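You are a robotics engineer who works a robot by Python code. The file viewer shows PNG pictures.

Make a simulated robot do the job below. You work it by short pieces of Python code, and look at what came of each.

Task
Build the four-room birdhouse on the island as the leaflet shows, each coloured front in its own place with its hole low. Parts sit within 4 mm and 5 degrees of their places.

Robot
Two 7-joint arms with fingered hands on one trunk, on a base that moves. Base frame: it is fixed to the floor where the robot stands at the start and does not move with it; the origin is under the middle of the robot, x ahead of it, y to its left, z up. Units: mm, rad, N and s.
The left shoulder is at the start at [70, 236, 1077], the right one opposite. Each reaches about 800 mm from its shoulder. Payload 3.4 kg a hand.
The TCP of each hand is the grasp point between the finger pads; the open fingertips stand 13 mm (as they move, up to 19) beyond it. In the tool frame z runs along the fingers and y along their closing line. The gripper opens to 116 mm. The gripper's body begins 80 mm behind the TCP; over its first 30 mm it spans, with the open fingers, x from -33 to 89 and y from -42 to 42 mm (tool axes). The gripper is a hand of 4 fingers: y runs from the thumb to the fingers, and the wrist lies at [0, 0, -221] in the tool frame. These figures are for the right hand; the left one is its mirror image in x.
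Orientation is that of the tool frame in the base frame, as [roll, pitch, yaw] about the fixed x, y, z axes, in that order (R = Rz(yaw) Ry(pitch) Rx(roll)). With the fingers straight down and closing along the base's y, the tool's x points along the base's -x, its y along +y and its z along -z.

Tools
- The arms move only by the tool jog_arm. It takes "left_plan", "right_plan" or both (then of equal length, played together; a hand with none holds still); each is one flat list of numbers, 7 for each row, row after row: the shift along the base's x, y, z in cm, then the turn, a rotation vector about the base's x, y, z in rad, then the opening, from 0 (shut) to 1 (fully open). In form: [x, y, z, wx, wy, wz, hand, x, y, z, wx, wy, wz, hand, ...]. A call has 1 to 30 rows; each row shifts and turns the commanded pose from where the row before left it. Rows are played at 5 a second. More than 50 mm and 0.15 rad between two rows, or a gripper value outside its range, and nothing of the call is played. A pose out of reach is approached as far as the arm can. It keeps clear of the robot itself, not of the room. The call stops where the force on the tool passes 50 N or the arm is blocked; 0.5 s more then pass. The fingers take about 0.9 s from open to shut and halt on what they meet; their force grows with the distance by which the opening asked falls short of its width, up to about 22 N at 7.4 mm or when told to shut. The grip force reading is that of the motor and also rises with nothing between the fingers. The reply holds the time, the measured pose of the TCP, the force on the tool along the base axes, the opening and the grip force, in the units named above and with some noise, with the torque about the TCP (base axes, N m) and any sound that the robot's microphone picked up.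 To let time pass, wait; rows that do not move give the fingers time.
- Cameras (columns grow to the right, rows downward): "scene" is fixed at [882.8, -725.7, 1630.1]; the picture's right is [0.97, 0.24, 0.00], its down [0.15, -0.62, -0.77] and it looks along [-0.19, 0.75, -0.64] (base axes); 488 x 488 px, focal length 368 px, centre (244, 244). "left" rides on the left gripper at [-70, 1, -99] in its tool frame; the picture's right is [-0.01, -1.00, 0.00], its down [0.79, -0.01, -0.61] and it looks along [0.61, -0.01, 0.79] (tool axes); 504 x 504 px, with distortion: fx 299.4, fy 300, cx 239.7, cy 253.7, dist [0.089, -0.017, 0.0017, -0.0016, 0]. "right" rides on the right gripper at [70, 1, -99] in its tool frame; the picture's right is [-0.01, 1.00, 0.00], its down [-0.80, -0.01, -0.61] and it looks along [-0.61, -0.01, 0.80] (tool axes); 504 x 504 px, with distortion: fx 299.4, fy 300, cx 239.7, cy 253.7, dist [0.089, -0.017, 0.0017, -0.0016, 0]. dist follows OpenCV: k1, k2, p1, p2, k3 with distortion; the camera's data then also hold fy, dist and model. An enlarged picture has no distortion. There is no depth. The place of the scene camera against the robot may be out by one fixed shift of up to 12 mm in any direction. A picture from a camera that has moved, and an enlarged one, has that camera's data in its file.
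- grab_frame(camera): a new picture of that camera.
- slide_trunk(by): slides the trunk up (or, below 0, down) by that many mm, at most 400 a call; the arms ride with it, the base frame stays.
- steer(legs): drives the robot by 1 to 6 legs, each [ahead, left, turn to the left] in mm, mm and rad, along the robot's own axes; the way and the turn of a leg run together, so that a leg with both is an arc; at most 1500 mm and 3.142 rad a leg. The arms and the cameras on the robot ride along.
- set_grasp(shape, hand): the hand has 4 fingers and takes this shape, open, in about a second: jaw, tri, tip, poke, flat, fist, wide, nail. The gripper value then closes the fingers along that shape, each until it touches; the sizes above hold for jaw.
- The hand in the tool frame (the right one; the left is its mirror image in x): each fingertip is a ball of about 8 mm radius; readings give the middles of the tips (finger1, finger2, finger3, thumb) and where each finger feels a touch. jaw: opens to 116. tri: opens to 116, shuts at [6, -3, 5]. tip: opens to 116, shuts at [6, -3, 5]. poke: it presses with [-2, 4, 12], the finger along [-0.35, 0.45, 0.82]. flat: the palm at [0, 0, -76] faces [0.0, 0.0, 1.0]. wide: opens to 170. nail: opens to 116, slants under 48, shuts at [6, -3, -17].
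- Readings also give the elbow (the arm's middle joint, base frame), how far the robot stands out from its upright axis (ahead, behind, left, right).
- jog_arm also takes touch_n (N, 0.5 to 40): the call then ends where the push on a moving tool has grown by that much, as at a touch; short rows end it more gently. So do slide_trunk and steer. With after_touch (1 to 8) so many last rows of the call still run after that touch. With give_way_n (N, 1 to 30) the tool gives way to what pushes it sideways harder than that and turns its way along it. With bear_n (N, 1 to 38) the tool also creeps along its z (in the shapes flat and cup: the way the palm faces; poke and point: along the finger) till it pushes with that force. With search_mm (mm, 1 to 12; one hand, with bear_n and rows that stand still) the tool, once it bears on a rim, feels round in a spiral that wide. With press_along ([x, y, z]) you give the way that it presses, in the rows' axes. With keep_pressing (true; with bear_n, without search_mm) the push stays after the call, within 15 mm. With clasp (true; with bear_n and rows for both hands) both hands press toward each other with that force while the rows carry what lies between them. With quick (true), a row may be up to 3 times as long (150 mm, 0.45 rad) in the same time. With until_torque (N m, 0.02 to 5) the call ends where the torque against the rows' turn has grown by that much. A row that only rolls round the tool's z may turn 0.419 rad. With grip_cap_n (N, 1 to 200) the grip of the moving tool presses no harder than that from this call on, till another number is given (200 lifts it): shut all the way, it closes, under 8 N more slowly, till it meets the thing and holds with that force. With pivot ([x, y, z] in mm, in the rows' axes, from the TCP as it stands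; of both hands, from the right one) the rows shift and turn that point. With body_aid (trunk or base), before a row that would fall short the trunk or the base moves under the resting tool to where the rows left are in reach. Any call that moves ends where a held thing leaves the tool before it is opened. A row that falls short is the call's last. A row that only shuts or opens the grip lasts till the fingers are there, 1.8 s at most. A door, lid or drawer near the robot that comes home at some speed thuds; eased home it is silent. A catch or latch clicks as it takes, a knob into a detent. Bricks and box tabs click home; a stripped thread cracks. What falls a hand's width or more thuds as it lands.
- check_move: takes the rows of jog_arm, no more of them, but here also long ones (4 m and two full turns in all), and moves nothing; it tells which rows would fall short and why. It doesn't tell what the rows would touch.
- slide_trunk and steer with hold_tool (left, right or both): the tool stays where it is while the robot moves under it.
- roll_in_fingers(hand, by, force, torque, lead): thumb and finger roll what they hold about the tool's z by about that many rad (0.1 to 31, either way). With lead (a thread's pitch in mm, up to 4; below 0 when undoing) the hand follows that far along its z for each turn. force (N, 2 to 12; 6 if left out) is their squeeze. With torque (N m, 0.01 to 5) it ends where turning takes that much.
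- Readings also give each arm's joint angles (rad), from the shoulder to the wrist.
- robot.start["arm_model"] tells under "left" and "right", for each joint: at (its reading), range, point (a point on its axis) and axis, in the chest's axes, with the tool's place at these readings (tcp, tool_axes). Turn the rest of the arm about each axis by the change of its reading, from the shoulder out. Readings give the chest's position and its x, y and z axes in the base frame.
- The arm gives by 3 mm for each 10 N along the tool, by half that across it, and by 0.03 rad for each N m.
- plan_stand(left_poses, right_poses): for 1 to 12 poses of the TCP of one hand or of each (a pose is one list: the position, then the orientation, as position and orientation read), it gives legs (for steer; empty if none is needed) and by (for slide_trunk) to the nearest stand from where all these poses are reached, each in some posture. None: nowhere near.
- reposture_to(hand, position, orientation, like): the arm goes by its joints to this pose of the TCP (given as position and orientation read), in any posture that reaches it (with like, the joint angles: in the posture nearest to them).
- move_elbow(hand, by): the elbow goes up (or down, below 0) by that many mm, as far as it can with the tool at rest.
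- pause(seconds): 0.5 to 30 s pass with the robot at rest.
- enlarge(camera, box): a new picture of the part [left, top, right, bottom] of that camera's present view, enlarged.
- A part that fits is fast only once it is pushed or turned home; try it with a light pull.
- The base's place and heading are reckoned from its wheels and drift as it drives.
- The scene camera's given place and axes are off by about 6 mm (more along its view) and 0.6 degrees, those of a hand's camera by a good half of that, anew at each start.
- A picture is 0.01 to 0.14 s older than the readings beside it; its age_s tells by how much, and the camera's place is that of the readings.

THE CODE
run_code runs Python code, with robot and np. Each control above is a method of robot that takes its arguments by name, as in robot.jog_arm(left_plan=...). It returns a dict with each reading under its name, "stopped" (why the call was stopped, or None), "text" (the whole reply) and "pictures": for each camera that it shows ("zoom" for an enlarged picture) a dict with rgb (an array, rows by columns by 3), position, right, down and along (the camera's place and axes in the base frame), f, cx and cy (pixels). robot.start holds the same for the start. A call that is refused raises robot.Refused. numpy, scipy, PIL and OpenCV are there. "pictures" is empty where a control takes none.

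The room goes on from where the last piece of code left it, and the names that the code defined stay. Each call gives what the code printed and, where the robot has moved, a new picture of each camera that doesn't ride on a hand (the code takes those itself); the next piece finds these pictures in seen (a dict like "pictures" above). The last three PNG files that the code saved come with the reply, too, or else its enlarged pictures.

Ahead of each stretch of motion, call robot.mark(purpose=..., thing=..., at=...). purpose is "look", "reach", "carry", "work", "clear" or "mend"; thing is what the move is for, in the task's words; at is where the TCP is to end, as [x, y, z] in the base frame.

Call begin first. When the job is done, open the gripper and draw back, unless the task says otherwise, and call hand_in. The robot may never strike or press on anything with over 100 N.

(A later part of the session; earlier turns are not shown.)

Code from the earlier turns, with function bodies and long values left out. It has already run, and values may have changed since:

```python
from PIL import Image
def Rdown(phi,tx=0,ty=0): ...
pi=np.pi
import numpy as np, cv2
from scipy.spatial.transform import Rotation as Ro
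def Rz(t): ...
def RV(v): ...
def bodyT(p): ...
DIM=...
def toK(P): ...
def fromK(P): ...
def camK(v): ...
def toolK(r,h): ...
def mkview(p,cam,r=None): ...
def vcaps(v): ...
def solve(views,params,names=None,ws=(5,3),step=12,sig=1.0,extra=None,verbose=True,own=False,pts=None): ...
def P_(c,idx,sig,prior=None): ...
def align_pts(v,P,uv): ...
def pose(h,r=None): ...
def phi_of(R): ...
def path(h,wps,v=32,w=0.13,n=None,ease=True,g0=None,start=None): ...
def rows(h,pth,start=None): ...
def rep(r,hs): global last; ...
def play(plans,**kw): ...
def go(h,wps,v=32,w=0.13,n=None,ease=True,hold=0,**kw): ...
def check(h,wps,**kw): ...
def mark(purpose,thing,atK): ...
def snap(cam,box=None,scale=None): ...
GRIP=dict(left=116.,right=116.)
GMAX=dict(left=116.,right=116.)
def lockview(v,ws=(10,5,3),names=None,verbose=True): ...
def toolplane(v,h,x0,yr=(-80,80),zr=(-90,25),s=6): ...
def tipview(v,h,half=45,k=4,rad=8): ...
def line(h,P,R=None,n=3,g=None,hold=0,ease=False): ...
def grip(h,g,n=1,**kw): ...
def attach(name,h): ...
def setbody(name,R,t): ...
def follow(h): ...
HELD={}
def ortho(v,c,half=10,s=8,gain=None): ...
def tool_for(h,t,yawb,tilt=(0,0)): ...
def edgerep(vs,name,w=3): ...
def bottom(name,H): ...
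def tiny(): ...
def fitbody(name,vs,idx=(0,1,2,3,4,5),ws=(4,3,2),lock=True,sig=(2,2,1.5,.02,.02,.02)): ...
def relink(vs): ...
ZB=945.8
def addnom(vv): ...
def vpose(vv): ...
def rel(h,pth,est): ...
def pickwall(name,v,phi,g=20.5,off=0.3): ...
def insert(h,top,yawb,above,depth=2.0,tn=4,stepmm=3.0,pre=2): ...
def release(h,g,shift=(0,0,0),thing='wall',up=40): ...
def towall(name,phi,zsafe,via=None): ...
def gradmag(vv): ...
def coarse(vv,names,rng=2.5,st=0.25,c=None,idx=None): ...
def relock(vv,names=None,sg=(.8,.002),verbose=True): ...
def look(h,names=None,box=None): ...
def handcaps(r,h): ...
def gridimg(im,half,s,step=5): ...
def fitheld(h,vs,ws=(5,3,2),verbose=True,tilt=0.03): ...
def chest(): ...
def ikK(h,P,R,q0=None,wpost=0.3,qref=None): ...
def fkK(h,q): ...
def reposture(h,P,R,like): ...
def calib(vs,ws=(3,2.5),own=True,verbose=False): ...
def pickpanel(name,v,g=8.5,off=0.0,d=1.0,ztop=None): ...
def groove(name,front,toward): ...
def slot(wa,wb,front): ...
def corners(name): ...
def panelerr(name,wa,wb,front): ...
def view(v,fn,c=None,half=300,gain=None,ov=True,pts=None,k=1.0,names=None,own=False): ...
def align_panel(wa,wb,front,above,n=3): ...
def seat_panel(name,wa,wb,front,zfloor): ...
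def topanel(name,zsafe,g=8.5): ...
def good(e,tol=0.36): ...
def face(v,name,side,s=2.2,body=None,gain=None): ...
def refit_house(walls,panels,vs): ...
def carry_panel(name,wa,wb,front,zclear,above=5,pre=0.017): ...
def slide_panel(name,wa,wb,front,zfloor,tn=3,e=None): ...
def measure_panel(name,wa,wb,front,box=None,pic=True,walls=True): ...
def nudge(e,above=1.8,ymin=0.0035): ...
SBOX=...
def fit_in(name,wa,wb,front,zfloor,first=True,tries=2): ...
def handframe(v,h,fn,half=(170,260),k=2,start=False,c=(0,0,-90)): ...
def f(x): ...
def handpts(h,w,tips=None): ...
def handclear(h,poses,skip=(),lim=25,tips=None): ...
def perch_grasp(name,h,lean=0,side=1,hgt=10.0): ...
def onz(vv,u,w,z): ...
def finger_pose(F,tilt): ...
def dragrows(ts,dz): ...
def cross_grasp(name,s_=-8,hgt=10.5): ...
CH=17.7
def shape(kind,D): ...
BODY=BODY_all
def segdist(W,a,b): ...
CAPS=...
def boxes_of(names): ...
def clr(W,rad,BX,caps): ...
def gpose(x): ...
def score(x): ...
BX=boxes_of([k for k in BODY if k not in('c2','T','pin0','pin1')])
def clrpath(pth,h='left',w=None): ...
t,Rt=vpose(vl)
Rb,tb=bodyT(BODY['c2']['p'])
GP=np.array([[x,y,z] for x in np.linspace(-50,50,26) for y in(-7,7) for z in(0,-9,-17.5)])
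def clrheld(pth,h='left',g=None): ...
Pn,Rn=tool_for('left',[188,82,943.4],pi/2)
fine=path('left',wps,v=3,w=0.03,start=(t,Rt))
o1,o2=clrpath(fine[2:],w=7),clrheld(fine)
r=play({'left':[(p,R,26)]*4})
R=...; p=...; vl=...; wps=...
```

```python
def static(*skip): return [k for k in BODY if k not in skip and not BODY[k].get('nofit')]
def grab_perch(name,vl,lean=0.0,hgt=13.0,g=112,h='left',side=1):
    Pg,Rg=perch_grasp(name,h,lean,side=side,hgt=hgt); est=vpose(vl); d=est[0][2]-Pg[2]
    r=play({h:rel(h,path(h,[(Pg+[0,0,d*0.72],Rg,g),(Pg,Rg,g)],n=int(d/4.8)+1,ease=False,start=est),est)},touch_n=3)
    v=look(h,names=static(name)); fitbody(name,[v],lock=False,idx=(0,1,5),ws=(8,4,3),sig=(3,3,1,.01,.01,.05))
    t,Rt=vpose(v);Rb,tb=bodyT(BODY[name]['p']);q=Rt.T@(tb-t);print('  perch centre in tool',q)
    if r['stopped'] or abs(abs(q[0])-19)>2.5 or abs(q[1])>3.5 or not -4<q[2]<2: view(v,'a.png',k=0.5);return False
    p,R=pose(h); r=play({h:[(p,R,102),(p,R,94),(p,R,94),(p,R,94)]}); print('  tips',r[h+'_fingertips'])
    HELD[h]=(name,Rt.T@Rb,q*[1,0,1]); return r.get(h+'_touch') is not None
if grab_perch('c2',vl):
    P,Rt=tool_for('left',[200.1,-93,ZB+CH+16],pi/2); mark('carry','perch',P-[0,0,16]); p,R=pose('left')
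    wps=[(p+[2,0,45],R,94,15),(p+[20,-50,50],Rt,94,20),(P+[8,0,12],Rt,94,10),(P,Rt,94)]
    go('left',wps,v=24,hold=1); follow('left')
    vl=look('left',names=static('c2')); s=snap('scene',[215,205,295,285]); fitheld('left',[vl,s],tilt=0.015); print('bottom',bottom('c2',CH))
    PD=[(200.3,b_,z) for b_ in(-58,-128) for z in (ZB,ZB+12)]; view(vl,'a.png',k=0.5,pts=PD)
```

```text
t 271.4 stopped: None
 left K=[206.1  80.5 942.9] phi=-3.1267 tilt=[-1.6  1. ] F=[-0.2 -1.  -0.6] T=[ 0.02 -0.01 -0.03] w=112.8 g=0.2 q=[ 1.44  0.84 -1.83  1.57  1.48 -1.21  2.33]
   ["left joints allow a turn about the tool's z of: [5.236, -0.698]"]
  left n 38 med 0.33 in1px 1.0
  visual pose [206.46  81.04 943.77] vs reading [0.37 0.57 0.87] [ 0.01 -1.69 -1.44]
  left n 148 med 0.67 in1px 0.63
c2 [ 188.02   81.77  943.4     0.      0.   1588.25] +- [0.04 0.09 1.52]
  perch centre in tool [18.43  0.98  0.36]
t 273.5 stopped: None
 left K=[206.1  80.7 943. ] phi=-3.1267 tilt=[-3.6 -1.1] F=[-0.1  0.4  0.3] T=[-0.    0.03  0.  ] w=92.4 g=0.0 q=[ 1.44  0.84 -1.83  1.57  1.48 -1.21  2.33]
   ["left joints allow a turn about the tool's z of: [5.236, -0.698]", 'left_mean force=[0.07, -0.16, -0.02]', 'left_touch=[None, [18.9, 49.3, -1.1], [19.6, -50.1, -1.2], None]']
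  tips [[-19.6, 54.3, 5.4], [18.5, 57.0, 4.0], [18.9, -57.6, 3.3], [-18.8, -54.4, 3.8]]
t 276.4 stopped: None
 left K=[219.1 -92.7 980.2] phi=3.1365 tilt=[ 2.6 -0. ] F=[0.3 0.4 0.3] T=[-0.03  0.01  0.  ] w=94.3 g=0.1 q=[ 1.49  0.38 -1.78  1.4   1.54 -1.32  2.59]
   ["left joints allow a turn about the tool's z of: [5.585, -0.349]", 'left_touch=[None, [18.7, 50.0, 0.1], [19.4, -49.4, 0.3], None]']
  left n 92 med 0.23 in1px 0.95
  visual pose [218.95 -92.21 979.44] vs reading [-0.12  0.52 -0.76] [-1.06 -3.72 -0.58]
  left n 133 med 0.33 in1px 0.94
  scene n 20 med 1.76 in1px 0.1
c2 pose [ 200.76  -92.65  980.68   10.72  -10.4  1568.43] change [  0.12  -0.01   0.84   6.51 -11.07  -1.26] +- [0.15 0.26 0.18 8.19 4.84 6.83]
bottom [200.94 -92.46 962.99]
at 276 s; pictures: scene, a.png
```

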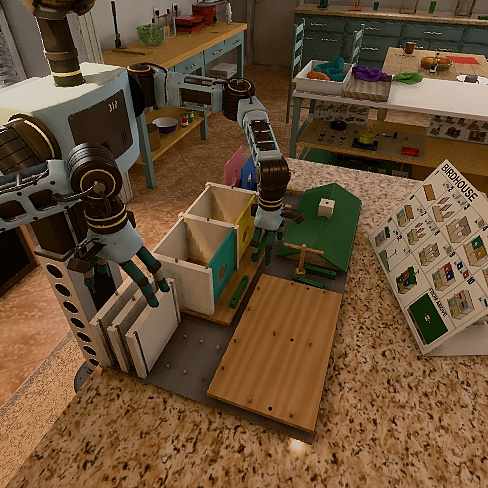

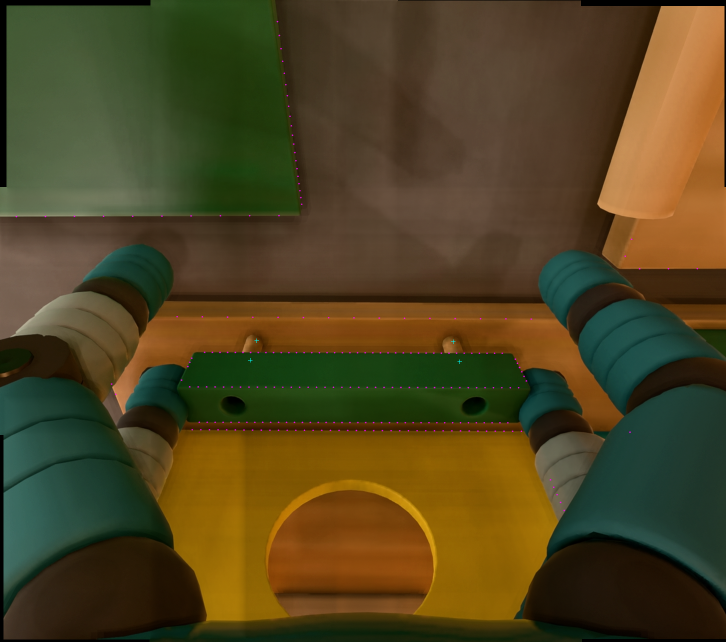

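```python
import inspect
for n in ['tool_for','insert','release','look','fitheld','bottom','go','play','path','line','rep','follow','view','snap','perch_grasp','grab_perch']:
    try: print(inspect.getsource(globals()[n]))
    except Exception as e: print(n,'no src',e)
print(HELD.keys(), GRIP, GMAX)
print({k:np.round(v['p'],3).tolist() for k,v in BODY.items()})
tiny()
```

```text
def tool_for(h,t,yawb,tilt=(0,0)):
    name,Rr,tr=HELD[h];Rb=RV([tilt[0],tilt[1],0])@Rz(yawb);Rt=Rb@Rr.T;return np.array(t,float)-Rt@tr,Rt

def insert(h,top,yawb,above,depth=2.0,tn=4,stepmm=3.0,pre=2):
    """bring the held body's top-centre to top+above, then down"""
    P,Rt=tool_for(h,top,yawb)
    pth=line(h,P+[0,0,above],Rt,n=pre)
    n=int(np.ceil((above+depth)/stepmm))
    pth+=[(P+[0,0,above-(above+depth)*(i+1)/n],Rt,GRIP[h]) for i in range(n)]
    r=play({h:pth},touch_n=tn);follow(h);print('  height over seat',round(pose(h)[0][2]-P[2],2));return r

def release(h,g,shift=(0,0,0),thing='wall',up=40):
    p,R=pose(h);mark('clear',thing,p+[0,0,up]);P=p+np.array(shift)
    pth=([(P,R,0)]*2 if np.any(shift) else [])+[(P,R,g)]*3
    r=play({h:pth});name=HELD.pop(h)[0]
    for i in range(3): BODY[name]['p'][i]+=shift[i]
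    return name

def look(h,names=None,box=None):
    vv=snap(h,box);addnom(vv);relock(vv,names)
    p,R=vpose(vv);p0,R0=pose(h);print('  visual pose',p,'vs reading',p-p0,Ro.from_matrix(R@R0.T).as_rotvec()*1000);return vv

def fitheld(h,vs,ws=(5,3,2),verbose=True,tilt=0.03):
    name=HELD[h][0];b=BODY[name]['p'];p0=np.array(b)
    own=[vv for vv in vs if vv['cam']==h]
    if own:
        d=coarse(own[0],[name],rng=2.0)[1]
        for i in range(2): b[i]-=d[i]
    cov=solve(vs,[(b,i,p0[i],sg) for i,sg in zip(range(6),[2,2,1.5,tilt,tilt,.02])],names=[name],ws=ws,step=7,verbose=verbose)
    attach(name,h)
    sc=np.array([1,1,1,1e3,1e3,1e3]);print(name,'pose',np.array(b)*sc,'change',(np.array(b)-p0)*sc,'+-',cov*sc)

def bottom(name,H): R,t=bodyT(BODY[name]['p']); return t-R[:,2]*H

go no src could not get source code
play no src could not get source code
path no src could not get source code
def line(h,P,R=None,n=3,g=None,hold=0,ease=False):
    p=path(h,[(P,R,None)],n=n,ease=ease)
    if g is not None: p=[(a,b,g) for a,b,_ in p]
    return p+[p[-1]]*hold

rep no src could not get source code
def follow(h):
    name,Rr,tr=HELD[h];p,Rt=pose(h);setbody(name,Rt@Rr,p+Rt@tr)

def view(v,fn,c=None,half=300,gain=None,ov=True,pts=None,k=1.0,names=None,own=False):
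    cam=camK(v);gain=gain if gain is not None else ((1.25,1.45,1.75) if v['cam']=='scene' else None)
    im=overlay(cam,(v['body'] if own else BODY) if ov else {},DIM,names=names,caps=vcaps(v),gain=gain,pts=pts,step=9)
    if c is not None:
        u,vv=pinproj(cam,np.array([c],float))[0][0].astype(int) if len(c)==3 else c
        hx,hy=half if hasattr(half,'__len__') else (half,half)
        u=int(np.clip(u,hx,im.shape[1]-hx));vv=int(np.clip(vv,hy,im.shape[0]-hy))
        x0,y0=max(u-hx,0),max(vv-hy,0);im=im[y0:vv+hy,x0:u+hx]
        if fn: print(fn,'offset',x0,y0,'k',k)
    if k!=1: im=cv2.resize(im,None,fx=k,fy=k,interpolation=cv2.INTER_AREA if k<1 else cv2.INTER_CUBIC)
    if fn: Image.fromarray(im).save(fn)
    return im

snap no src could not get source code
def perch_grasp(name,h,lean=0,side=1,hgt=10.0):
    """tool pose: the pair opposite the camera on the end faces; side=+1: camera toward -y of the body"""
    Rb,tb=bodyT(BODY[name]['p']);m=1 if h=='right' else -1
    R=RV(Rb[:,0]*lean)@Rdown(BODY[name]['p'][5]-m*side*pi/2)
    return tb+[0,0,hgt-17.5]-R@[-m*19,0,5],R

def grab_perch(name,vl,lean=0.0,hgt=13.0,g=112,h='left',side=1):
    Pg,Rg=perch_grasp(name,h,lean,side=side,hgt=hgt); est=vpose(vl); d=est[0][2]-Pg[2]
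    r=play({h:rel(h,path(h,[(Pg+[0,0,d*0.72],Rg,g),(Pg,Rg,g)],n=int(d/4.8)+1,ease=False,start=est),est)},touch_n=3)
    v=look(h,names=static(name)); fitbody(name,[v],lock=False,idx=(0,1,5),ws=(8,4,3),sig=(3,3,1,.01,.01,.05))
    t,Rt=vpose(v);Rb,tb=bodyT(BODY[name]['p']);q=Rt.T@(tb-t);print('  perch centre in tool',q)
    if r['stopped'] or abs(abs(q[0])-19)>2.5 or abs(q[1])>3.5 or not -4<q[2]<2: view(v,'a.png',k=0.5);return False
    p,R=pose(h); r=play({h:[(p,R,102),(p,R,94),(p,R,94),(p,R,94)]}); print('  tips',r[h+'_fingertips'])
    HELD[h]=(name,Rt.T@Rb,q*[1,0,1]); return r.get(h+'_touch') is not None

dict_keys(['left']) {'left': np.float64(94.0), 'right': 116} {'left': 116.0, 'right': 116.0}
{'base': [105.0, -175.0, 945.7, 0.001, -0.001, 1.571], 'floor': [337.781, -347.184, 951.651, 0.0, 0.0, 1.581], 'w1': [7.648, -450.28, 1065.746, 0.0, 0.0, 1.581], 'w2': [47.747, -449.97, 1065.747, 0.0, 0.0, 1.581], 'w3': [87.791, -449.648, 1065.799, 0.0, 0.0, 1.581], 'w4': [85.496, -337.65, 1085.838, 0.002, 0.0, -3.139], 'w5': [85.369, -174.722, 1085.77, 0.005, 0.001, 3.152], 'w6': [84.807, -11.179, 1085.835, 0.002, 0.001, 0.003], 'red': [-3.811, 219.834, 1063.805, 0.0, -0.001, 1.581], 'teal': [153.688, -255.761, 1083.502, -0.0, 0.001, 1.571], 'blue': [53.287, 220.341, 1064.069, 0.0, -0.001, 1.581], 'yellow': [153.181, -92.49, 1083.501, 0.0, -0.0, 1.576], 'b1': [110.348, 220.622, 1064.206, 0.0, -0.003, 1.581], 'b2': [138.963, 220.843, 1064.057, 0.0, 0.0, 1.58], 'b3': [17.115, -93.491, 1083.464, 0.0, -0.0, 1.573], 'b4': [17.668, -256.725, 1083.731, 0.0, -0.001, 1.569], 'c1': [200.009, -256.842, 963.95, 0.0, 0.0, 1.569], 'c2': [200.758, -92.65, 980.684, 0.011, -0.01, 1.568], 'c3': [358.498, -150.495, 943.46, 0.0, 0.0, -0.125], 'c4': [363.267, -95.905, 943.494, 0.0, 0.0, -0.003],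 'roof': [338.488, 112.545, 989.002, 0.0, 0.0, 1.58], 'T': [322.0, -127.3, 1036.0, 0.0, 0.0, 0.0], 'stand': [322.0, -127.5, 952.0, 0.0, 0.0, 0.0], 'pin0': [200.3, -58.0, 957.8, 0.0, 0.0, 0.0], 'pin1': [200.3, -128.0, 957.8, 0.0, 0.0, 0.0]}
at 276 s; pictures: none.png
```

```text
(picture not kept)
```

```python
Pi,Ri=tool_for('left',[200.0,-93,ZB+CH],pi/2)
p,R=pose('left');print(p,Pi,Ro.from_matrix(Ri@R.T).as_rotvec())
mark('carry','perch',Pi)
pth=[(Pi+[0,0,d],Ri,GRIP['left']) for d in (16,15,13,11,8.5,6,3.8)]
r=play({'left':pth},touch_n=2.5);follow('left');rep(r,['left'])
vl=look('left',names=static('c2'));s=snap('scene',SBOX)
fitheld('left',[vl,s])
print(bottom('c2',17.5))
view(vl,'a.png',k=0.7);view(s,'b.png',k=0.7)
```

```text
[219.07 -92.73 980.2 ] [218.31 -93.05 962.83] [-0.01  0.01  0.  ]
t 278.4 stopped: None
 left K=[218.1 -92.2 967.5] phi=3.1375 tilt=[-7.6  7. ] F=[-0.8  0.1  1.4] T=[0.03 0.02 0.04] w=93.8 g=0.1 q=[ 1.47  0.37 -1.79  1.38  1.53 -1.3   2.58]
   ["left joints allow a turn about the tool's z of: [5.585, -0.349]", 'left_touch=[None, [19.5, 50.1, 2.2], [18.0, -50.4, 0.5], None]']
t 278.4 stopped: None
 left K=[218.1 -92.2 967.5] phi=3.1375 tilt=[-7.6  7. ] F=[-0.8  0.1  1.4] T=[0.03 0.02 0.04] w=93.8 g=0.1 q=[ 1.47  0.37 -1.79  1.38  1.53 -1.3   2.58]
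   ["left joints allow a turn about the tool's z of: [5.585, -0.349]", 'left_touch=[None, [19.5, 50.1, 2.2], [18.0, -50.4, 0.5], None]']
  left n 87 med 0.16 in1px 0.79
  visual pose [218.17 -92.95 966.21] vs reading [ 0.06 -0.72 -1.29] [ 0.35 -1.12  0.81]
  left n 133 med 0.4 in1px 0.95
  scene n 27 med 1.46 in1px 0.37
c2 pose [ 200.03  -93.37  967.88    4.09   36.32 1573.65] change [ 0.23 -1.21 -0.24  3.52 39.67  4.17] +- [0.16 0.27 0.19 9.   4.97 7.15]
[199.4  -93.3  950.39]
at 278 s; pictures: scene, a.png, b.png
```

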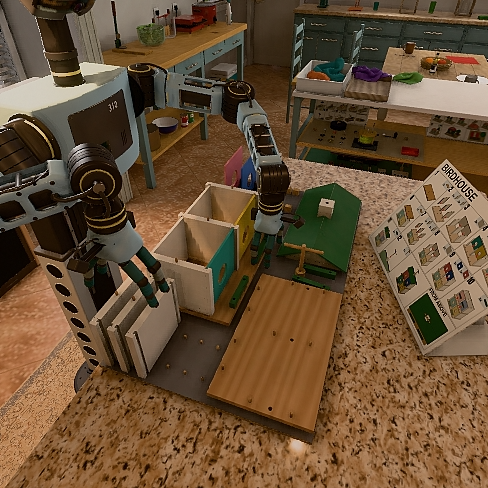

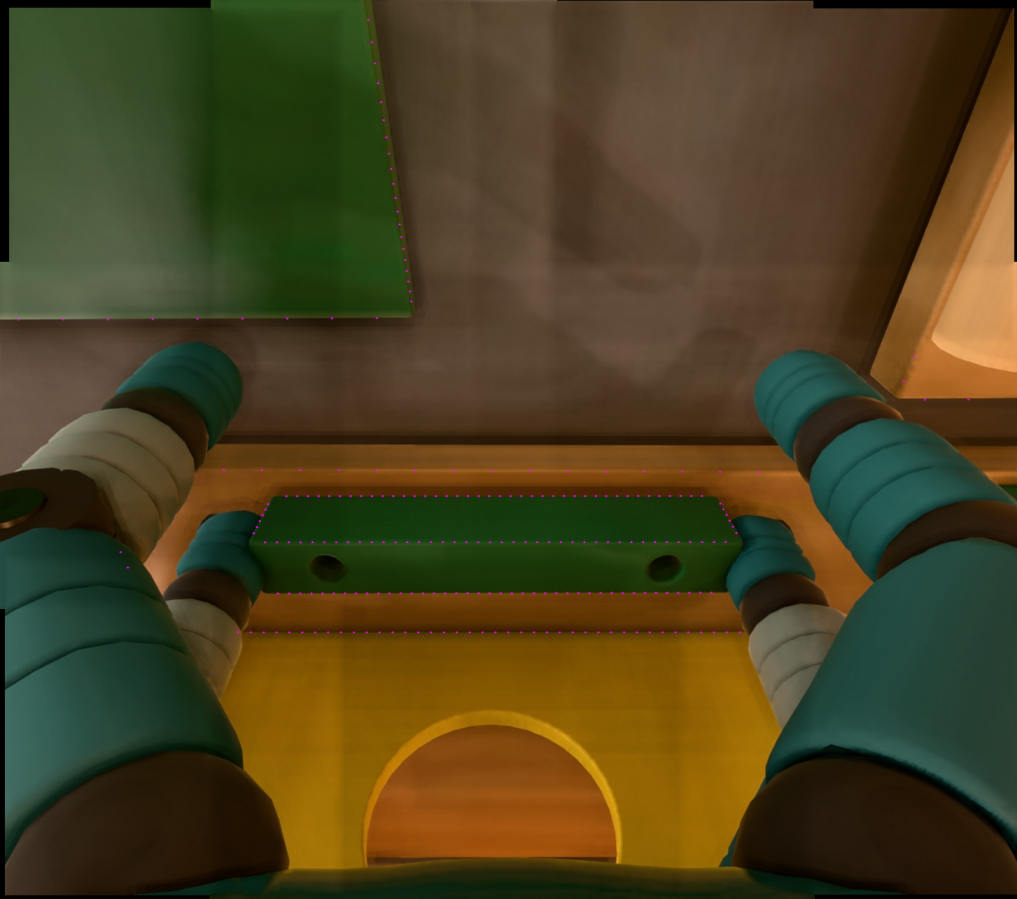

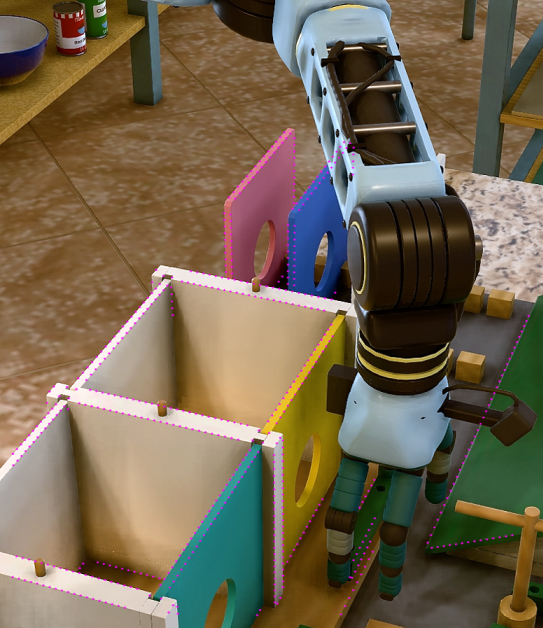

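```python
p,R=pose('left')
P=Pi+[0,0,2.0]
mark('clear','perch',P)
r=play({'left':[(P,Ri,GRIP['left'])]+[(P,Ri,116)]*4});rep(r,['left'])
print(r['left_fingertips'],r.get('left_touch'))
vl=look('left',names=static('c2'))
BODY['c2']['p'][:]=[200.2,-93,ZB+CH,0,0,pi/2]
fitbody('c2',[vl],lock=False,idx=(0,1,2,5),ws=(8,4,3),sig=(2,2,3,.01,.01,.03))
view(vl,'a.png',k=0.7)
```

```text
t 279.9 stopped: None
 left K=[217.9 -94.5 963.6] phi=3.1355 tilt=[-9.5 18.1] F=[-0.5 -0.4  0.3] T=[ 0.01 -0.01  0.01] w=115.9 g=0.0 q=[ 1.46  0.36 -1.78  1.36  1.53 -1.3   2.57]
   ["left joints allow a turn about the tool's z of: [5.411, -0.349]", 'left_mean force=[-0.2, 0.33, 0.54]']
t 279.9 stopped: None
 left K=[217.9 -94.5 963.6] phi=3.1355 tilt=[-9.5 18.1] F=[-0.5 -0.4  0.3] T=[ 0.01 -0.01  0.01] w=115.9 g=0.0 q=[ 1.46  0.36 -1.78  1.36  1.53 -1.3   2.57]
   ["left joints allow a turn about the tool's z of: [5.411, -0.349]", 'left_mean force=[-0.2, 0.33, 0.54]']
[[-19.4, 66.1, 5.4], [19.4, 64.6, 6.3], [18.9, -64.7, 5.0], [-19.1, -66.0, 5.6]] None
  left n 84 med 0.24 in1px 0.94
  visual pose [218.98 -93.9  963.15] vs reading [ 1.03  0.56 -0.45] [-0.52 -0.44  1.02]
  left n 150 med 0.5 in1px 0.86
c2 [ 200.53  -93.27  963.1     0.      0.   1573.02] +- [0.12 0.08 0.15 1.44]
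at 280 s; pictures: scene, a.png
```

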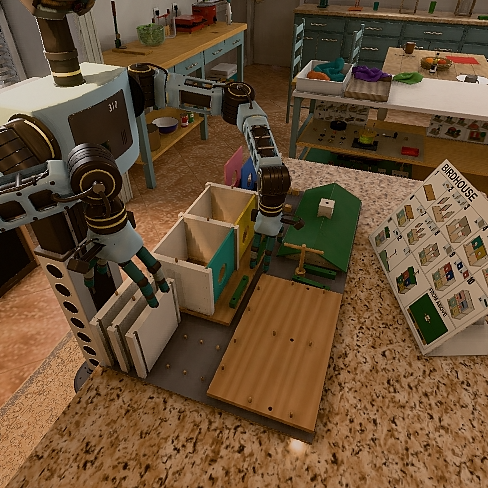

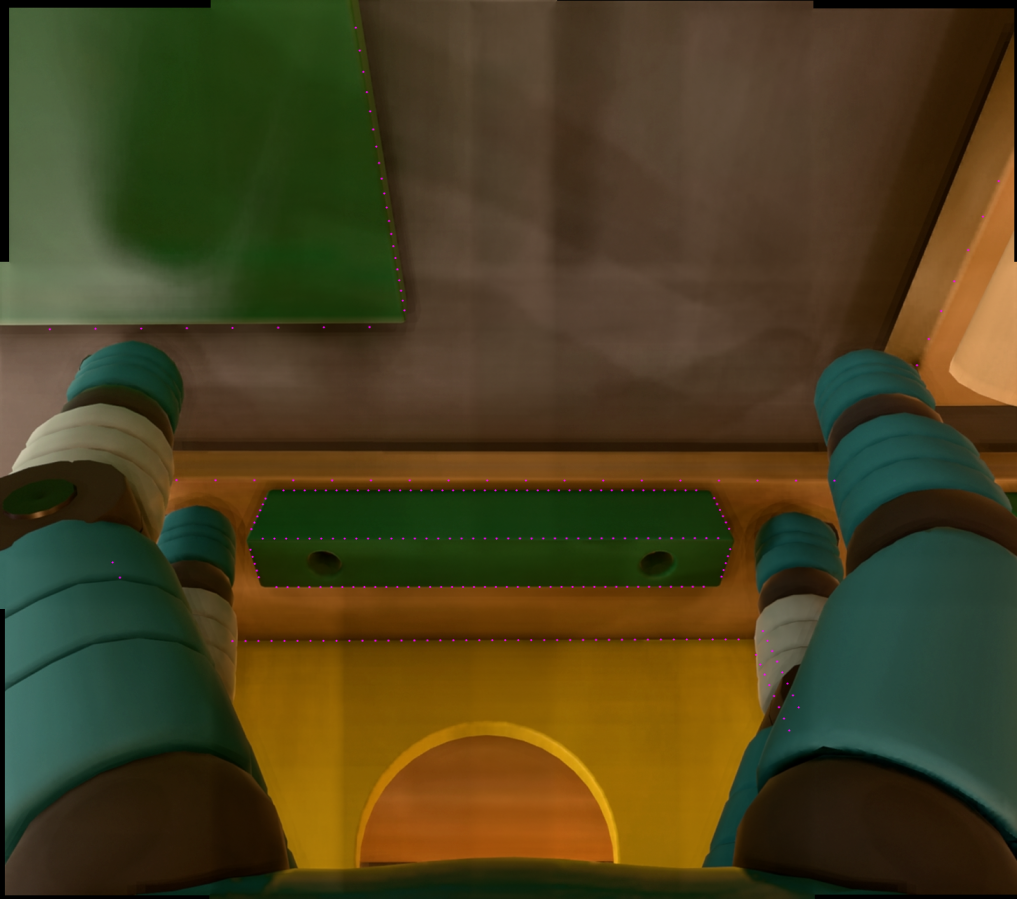

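```python
HELD.pop('left');BODY['c2']['p'][:]=[200.4,-93.2,ZB+CH,0,0,1.572]
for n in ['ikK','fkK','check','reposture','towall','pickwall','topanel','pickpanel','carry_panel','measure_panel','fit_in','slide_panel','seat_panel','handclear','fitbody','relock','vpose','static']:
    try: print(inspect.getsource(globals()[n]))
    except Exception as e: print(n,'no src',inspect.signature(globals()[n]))
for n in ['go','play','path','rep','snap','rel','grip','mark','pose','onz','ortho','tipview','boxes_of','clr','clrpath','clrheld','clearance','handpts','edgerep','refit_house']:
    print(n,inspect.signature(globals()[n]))
print(DIM);print(BODY['floor'])
print([k for k in last.keys()])
s=snap('scene',[215,265,355,405])
view(s,'a.png',k=1.0)
```

```text
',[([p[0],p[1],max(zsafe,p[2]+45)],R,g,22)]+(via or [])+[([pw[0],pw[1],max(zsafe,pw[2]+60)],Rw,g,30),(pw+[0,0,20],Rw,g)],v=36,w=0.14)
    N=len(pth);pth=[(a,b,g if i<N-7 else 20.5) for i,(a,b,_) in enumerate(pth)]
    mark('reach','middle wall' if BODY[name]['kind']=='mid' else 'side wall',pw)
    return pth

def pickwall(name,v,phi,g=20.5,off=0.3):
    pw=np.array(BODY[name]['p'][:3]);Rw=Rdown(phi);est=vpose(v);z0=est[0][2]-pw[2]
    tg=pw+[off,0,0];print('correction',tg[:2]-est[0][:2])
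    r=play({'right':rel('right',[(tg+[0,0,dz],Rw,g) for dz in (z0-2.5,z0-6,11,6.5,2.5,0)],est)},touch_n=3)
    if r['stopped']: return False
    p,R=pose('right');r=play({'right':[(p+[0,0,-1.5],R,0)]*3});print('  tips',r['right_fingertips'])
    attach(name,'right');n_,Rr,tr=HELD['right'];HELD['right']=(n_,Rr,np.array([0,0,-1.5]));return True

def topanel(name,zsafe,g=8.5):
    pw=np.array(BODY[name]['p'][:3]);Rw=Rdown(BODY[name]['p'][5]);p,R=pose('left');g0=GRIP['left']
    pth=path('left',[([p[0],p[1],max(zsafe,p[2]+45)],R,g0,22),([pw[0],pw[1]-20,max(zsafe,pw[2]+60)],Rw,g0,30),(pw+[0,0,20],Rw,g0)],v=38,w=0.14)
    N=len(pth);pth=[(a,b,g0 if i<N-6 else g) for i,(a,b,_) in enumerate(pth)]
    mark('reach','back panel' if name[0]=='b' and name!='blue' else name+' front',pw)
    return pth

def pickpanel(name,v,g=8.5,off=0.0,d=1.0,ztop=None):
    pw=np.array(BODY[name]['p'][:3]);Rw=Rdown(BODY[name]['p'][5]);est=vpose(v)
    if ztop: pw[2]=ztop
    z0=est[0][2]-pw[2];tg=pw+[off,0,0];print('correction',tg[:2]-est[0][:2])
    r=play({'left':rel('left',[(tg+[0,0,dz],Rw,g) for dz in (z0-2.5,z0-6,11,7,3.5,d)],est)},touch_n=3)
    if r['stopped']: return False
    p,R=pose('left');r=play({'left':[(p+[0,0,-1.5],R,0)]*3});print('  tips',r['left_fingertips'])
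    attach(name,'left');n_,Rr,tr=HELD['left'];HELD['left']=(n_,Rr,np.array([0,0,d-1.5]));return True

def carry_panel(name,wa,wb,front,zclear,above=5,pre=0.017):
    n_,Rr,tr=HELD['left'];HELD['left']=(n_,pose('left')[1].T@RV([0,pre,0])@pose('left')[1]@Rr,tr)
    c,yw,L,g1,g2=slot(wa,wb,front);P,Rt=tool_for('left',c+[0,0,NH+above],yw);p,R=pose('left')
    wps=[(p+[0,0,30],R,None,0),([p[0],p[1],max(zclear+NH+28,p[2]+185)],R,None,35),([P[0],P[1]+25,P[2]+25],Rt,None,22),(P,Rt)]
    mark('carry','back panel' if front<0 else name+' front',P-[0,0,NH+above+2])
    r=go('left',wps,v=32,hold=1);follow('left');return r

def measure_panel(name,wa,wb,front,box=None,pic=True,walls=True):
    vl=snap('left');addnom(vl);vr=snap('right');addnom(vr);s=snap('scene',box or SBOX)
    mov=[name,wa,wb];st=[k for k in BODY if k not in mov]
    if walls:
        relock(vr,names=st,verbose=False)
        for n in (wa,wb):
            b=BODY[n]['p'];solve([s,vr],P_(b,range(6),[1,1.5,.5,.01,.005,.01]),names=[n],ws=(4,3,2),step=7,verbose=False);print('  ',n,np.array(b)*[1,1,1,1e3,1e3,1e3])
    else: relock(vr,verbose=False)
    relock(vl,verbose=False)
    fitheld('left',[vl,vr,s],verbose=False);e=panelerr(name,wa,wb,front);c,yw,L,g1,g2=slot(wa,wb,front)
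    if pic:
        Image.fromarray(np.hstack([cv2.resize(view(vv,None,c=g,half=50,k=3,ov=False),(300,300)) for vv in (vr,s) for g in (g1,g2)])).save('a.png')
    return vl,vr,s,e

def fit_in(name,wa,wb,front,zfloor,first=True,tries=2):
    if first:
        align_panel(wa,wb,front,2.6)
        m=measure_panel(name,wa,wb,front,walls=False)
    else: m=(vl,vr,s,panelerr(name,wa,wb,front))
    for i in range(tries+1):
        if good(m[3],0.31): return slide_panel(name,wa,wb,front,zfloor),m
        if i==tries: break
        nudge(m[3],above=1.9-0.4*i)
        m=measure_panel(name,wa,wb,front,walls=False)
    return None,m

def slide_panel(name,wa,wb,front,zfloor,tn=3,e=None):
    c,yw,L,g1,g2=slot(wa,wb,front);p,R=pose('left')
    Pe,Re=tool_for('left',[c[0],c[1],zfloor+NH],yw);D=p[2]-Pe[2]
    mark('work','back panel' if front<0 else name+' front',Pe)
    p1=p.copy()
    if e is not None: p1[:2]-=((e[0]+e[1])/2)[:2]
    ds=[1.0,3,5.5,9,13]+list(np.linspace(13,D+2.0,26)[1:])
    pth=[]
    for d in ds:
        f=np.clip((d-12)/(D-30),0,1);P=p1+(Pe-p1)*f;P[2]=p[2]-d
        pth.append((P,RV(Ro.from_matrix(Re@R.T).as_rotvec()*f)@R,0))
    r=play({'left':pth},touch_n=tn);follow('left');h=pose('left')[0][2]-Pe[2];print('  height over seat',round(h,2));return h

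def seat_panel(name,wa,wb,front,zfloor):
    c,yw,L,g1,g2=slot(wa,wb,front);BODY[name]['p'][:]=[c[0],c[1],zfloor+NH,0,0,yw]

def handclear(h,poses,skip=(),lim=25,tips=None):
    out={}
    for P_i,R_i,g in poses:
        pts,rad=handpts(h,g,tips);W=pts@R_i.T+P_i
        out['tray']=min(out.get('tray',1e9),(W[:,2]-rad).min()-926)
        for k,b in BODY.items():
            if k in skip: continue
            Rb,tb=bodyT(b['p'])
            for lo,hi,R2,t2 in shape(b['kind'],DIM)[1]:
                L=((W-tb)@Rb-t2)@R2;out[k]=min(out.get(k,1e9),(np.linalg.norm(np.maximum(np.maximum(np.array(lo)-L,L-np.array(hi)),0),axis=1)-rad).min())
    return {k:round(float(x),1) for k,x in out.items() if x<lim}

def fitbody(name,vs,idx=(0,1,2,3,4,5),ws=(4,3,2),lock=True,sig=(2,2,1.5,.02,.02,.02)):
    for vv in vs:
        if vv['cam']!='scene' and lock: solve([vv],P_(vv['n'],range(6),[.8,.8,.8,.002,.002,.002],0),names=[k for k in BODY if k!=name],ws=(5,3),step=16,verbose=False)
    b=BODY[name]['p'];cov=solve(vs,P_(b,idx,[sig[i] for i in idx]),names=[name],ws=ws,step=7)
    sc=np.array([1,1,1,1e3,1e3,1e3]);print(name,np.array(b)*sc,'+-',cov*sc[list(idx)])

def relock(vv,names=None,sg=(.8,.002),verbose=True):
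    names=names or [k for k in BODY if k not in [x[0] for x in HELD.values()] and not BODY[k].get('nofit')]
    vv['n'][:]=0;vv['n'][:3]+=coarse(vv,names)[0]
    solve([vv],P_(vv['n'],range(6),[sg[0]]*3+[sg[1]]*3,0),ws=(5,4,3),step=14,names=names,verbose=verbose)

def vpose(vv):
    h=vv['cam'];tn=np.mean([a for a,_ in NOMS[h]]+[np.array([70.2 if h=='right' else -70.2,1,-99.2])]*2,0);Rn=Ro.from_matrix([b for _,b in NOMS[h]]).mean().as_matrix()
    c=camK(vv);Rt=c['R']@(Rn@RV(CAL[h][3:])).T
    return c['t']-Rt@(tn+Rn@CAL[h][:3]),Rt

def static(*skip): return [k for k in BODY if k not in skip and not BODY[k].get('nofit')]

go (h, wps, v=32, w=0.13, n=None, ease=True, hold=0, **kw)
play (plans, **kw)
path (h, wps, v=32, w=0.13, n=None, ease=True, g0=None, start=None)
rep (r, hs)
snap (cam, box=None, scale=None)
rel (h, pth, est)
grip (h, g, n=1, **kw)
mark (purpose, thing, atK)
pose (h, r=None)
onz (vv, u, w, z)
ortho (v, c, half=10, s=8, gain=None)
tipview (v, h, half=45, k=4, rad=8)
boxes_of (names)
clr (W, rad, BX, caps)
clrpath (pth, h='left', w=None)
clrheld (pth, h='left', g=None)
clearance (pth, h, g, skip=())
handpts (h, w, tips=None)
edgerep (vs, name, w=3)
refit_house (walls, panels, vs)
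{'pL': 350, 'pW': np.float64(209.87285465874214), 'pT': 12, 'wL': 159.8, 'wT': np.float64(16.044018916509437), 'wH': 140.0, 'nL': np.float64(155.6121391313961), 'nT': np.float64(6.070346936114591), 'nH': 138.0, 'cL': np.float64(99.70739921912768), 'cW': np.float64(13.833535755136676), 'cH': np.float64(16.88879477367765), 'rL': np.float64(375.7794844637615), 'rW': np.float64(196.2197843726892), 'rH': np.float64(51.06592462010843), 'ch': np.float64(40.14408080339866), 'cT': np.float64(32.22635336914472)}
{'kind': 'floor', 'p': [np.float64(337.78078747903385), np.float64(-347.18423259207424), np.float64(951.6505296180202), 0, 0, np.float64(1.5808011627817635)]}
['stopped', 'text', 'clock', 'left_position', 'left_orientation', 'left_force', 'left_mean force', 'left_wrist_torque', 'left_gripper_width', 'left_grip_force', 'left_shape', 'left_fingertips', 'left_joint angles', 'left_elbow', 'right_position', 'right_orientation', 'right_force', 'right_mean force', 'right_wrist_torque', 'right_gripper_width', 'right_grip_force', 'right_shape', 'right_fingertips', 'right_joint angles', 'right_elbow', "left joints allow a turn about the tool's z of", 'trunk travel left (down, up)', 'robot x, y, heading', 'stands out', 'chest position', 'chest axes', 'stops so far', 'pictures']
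at 280 s; pictures: a.png
```

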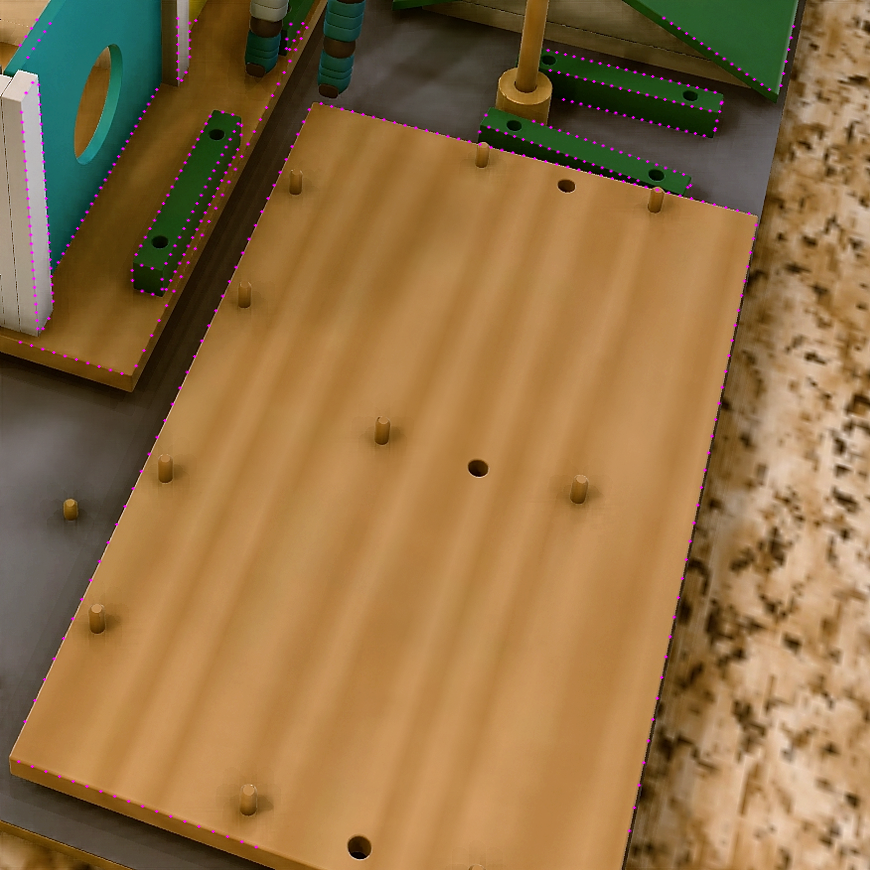

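```python
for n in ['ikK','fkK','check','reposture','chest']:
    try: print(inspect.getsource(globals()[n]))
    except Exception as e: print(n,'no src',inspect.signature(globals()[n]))
print(last['chest position'],last['trunk travel left (down, up)'],last['stands out'],last['right_joint angles'],last['right_elbow'])
am=robot.start['arm_model']['right'];print(am)
s=snap('scene',[268,325,316,349])
view(s,'a.png',k=1.5,ov=False)
```

```text
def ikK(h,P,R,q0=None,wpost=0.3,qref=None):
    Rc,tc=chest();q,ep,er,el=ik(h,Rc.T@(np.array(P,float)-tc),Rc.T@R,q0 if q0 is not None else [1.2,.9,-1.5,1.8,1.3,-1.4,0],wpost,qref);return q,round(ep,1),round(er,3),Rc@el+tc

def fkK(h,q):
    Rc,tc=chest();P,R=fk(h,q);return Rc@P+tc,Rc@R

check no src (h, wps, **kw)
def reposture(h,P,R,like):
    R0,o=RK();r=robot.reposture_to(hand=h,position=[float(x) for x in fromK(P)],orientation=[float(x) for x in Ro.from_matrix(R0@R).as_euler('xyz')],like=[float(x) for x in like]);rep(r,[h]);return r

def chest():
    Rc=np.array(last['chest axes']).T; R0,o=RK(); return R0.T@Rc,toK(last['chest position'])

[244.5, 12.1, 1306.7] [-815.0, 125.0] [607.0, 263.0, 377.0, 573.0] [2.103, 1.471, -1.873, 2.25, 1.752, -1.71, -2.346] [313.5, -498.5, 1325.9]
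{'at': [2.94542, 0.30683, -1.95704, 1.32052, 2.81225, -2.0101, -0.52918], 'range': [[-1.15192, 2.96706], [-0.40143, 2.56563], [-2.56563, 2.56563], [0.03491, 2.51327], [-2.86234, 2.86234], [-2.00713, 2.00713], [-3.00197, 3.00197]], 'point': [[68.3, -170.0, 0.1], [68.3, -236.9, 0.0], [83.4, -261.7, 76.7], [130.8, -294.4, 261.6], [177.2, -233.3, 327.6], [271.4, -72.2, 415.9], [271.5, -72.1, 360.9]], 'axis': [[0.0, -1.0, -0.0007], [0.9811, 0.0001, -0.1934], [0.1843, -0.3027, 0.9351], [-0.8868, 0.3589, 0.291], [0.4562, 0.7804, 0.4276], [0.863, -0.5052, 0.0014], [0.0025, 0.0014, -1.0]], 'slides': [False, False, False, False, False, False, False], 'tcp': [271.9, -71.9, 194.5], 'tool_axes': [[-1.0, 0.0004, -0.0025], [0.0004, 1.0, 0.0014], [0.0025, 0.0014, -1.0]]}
at 280 s; pictures: a.png
```

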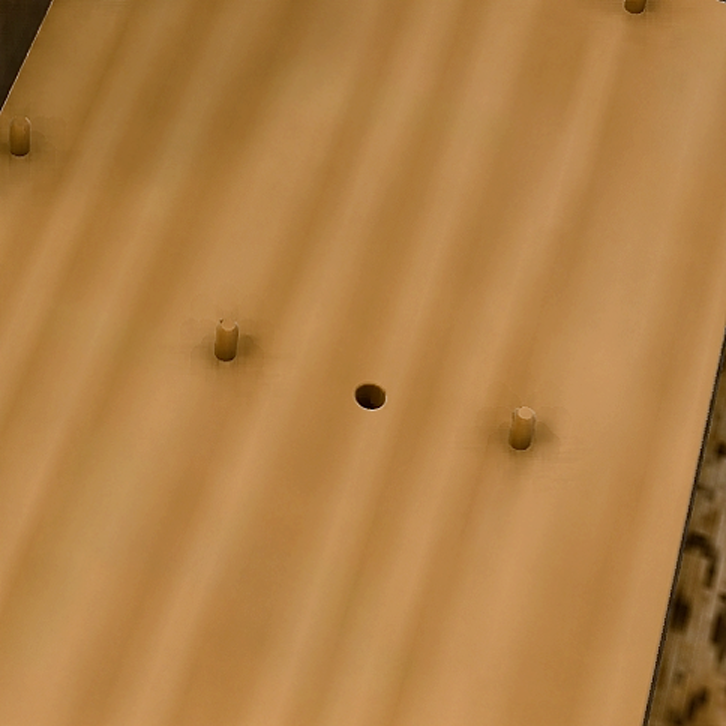

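```python
p,R=pose('left');mark('clear','perch',p+[0,0,118])
r=robot.slide_trunk(by=118,hold_tool='right');last.update(r);rep(r,['left','right']);print(r['chest position'],r['trunk travel left (down, up)'])
def floor_grasp(tilt=0.138,zc=8.9,g=96):
    Rb,tb=bodyT(BODY['floor']['p'])
    cd=tb+Rb@[0,20-3-8,zc]; ce=tb+Rb@[0,105+8,zc-104*np.tan(tilt)]
    R=RV(-Rb[:,0]*tilt)@Rdown(BODY['floor']['p'][5]-pi)
    return (cd+ce)/2-R@[-19,0,5],R
Pg,Rg=floor_grasp();print(Pg,Rg,[Pg+Rg@[x,y,5] for x in (-19,19) for y in (-56,56)])
print(ikK('right',Pg,Rg,q0=last['right_joint angles']))
Rb,tb=bodyT(BODY['floor']['p']);Rr=Rg.T@Rb;tr=Rg.T@(tb-Pg)
Rt=Rz(-pi/2)@Rr.T;Pt=np.array([105,-175,1097.9])-Rt@tr;print(Pt,phi_of(Rt),ikK('right',Pt,Rt,q0=list(last['right_joint angles'][:6])+[0.8]))
print(handclear('right',[(Pg,Rg,96)]))
tiny()
```

```text
t 282.4 stopped: None
 left K=[ 218.   -93.6 1080.2] phi=3.1375 tilt=[-8.5 17. ] F=[-1.1  0.7  0.1] T=[-0.01 -0.    0.03] w=115.9 g=0.1 q=[ 1.47  0.36 -1.81  1.36  1.56 -1.28  2.57]
 right K=[  68.9 -481.9 1150.5] phi=-1.5735 tilt=[ 3.  -2.6] F=[-0.9 -0.8 -0.1] T=[ 0.01 -0.02  0.  ] w=114.4 g=0.0 q=[ 1.91  1.48 -2.1   2.26  1.47 -1.4  -2.34]
[243.8, 11.3, 1425.0] [-933.0, 7.0]
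[ 276.29 -366.8   958.28] [[ 0.01 -0.99  0.14]
 [-1.   -0.01  0.  ]
 [ 0.   -0.14 -0.99]] [array([ 332.25, -347.24,  961.03]), array([ 221.32, -348.35,  945.63]), array([ 332.63, -385.24,  961.03]), array([ 221.7 , -386.35,  945.63])]
(array([ 1.07,  0.5 , -1.55,  1.08,  1.18, -1.07, -2.47]), np.float64(0.0), np.float64(0.0), array([   7.71, -511.58, 1301.6 ]))
[ 166.69 -156.   1104.53] 1.5707963267948968 (array([ 1.41,  0.16, -1.67,  1.3 ,  1.58, -1.46,  1.15]), np.float64(0.0), np.float64(0.0), array([  54.52, -420.26, 1376.44]))
{'tray': 11.6, 'base': 3.1, 'floor': 1.4}
at 282 s; pictures: scene, none.png
```

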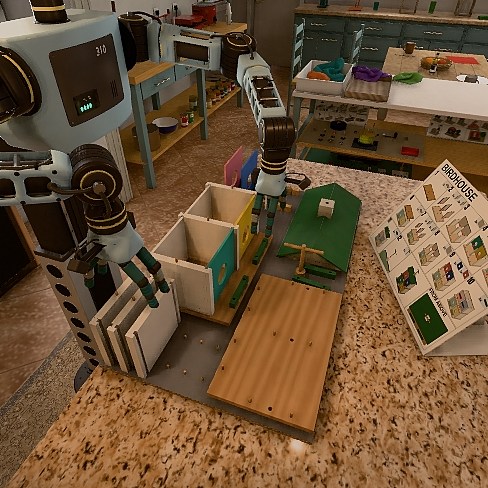

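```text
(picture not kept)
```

```python
p,R=pose('right')
pr=path('right',[([240,-410,1150],Rdown(-pi/2),110,60),(Pg+[0,0,75],Rg,96,25),(Pg+[0,0,32],Rg,96)],v=32)
pl=path('left',[([228,-92,1110],Rdown(pi),116,20),([270,85,1130],Rdown(pi),116)],n=len(pr))
print(len(pr),len(pl),handclear('right',pr),handclear('left',pl))
mark('reach','mid floor',Pg)
r=play({'right':pr,'left':pl});rep(r,['right','left'])
vr=look('right',names=static('floor'));vl=look('left');s=snap('scene',[215,265,355,445])
fitbody('floor',[vr,s],lock=False,idx=(0,1,2,5))
view(vr,'a.png',k=0.7);view(vl,'b.png',k=0.7)
```

```text
13 13 {'floor': 20.4} {}
t 285.9 stopped: None
 right K=[ 277.3 -365.1  990.6] phi=-1.5575 tilt=[   2.8 -138.1] F=[ 0.7 -0.7 -0.8] T=[-0.02 -0.03  0.  ] w=96.2 g=0.1 q=[ 1.4   0.51 -2.02  1.2   1.51 -0.92 -2.37]
 left K=[ 272.1   86.5 1131.2] phi=-3.1377 tilt=[-1.6 -1. ] F=[-0.3 -0.4  0.5] T=[ 0.01 -0.02  0.  ] w=115.9 g=0.1 q=[ 1.55  0.71 -1.75  1.3   1.61 -1.37  2.15]
   ["left joints allow a turn about the tool's z of: [5.061, -0.873]", "right joints allow a turn about the tool's z of: [5.411, -0.524]"]
t 285.9 stopped: None
 right K=[ 277.3 -365.1  990.6] phi=-1.5575 tilt=[   2.8 -138.1] F=[ 0.7 -0.7 -0.8] T=[-0.02 -0.03  0.  ] w=96.2 g=0.1 q=[ 1.4   0.51 -2.02  1.2   1.51 -0.92 -2.37]
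 left K=[ 272.1   86.5 1131.2] phi=-3.1377 tilt=[-1.6 -1. ] F=[-0.3 -0.4  0.5] T=[ 0.01 -0.02  0.  ] w=115.9 g=0.1 q=[ 1.55  0.71 -1.75  1.3   1.61 -1.37  2.15]
   ["left joints allow a turn about the tool's z of: [5.061, -0.873]", "right joints allow a turn about the tool's z of: [5.411, -0.524]"]
  right n 82 med 0.46 in1px 0.83
  visual pose [ 277.4  -363.94  990.66] vs reading [0.05 1.15 0.06] [-0.41 -1.62 -1.11]
  left n 497 med 0.55 in1px 0.69
  visual pose [ 270.36   86.49 1131.38] vs reading [-1.77 -0.03  0.18] [-0.8  -1.99 -2.27]
  right n 58 med 0.12 in1px 1.0
  scene n 136 med 0.14 in1px 0.99
floor [ 337.85 -347.26  951.84    0.      0.   1580.69] +- [0.06 0.16 0.16 0.64]
at 286 s; pictures: scene, a.png, b.png
```

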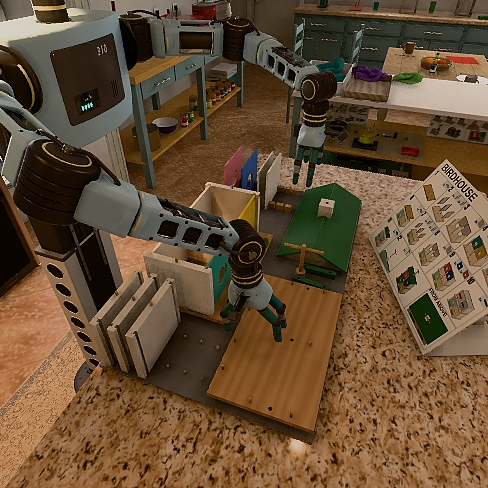

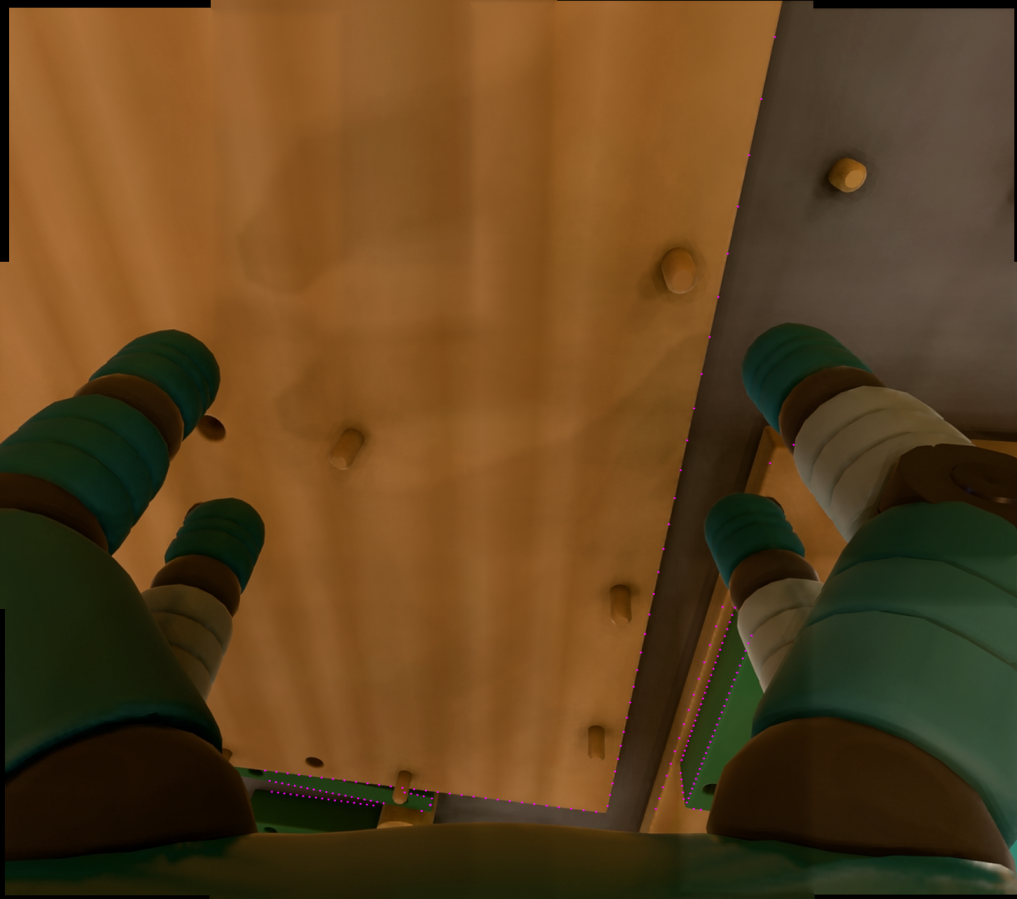

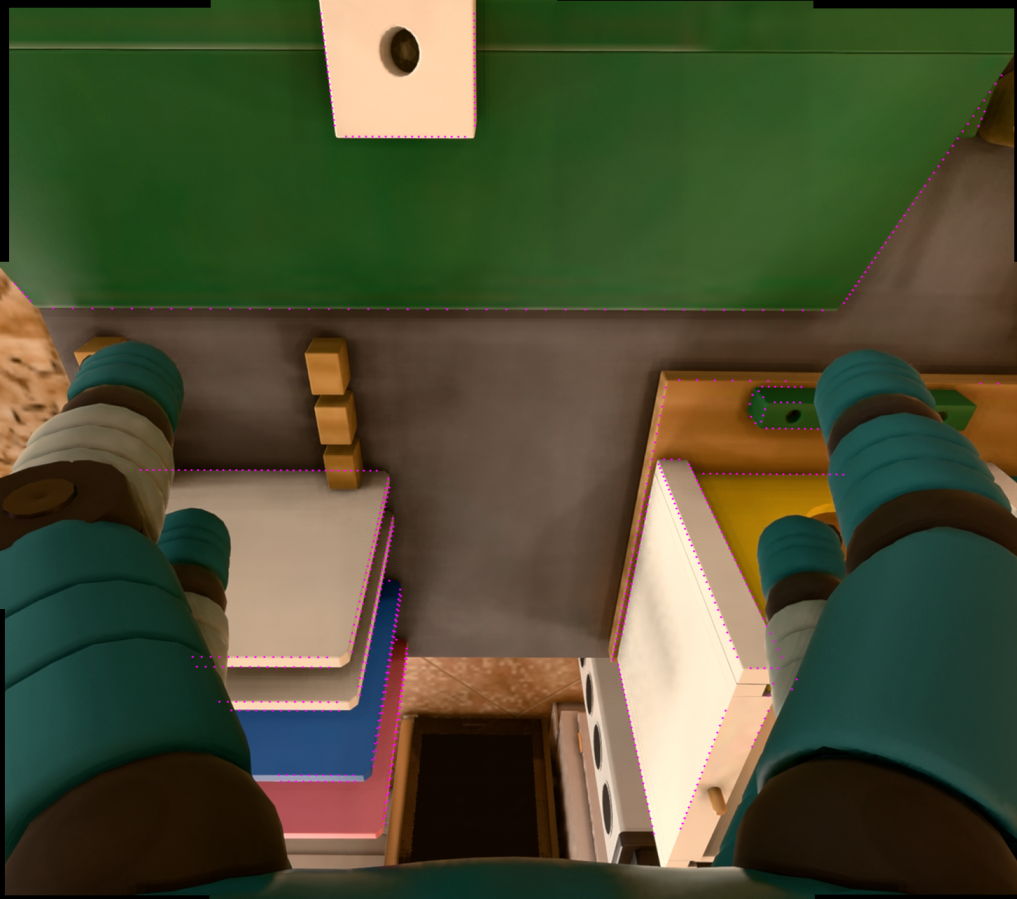

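```python
Rb,tb=bodyT(BODY['floor']['p'])
def dowelpts(c,Rb=np.eye(3),r=3,zs=(0,10),rt=1.8):
    th=np.linspace(0,2*pi,12,endpoint=False)
    P=[[r*np.cos(t),r*np.sin(t),z] for z in zs for t in th]+[[rt*np.cos(t),rt*np.sin(t),12] for t in th]
    return np.array(P)@Rb.T+c
cs=[tb+Rb@[0,20,0],tb+Rb@[-47,95,0],tb+Rb@[47,95,0]]
pts=np.vstack([dowelpts(c) for c in cs])
ims=[view(vr,None,c=c+[0,0,6],half=55,k=4,pts=pts,ov=False) for c in cs]
ims2=[view(vr,None,c=c+[0,0,6],half=55,k=4,ov=False) for c in cs]
Image.fromarray(np.vstack([np.hstack(ims),np.hstack(ims2)])).save('a.png')
```

```text
at 286 s; pictures: a.png
```

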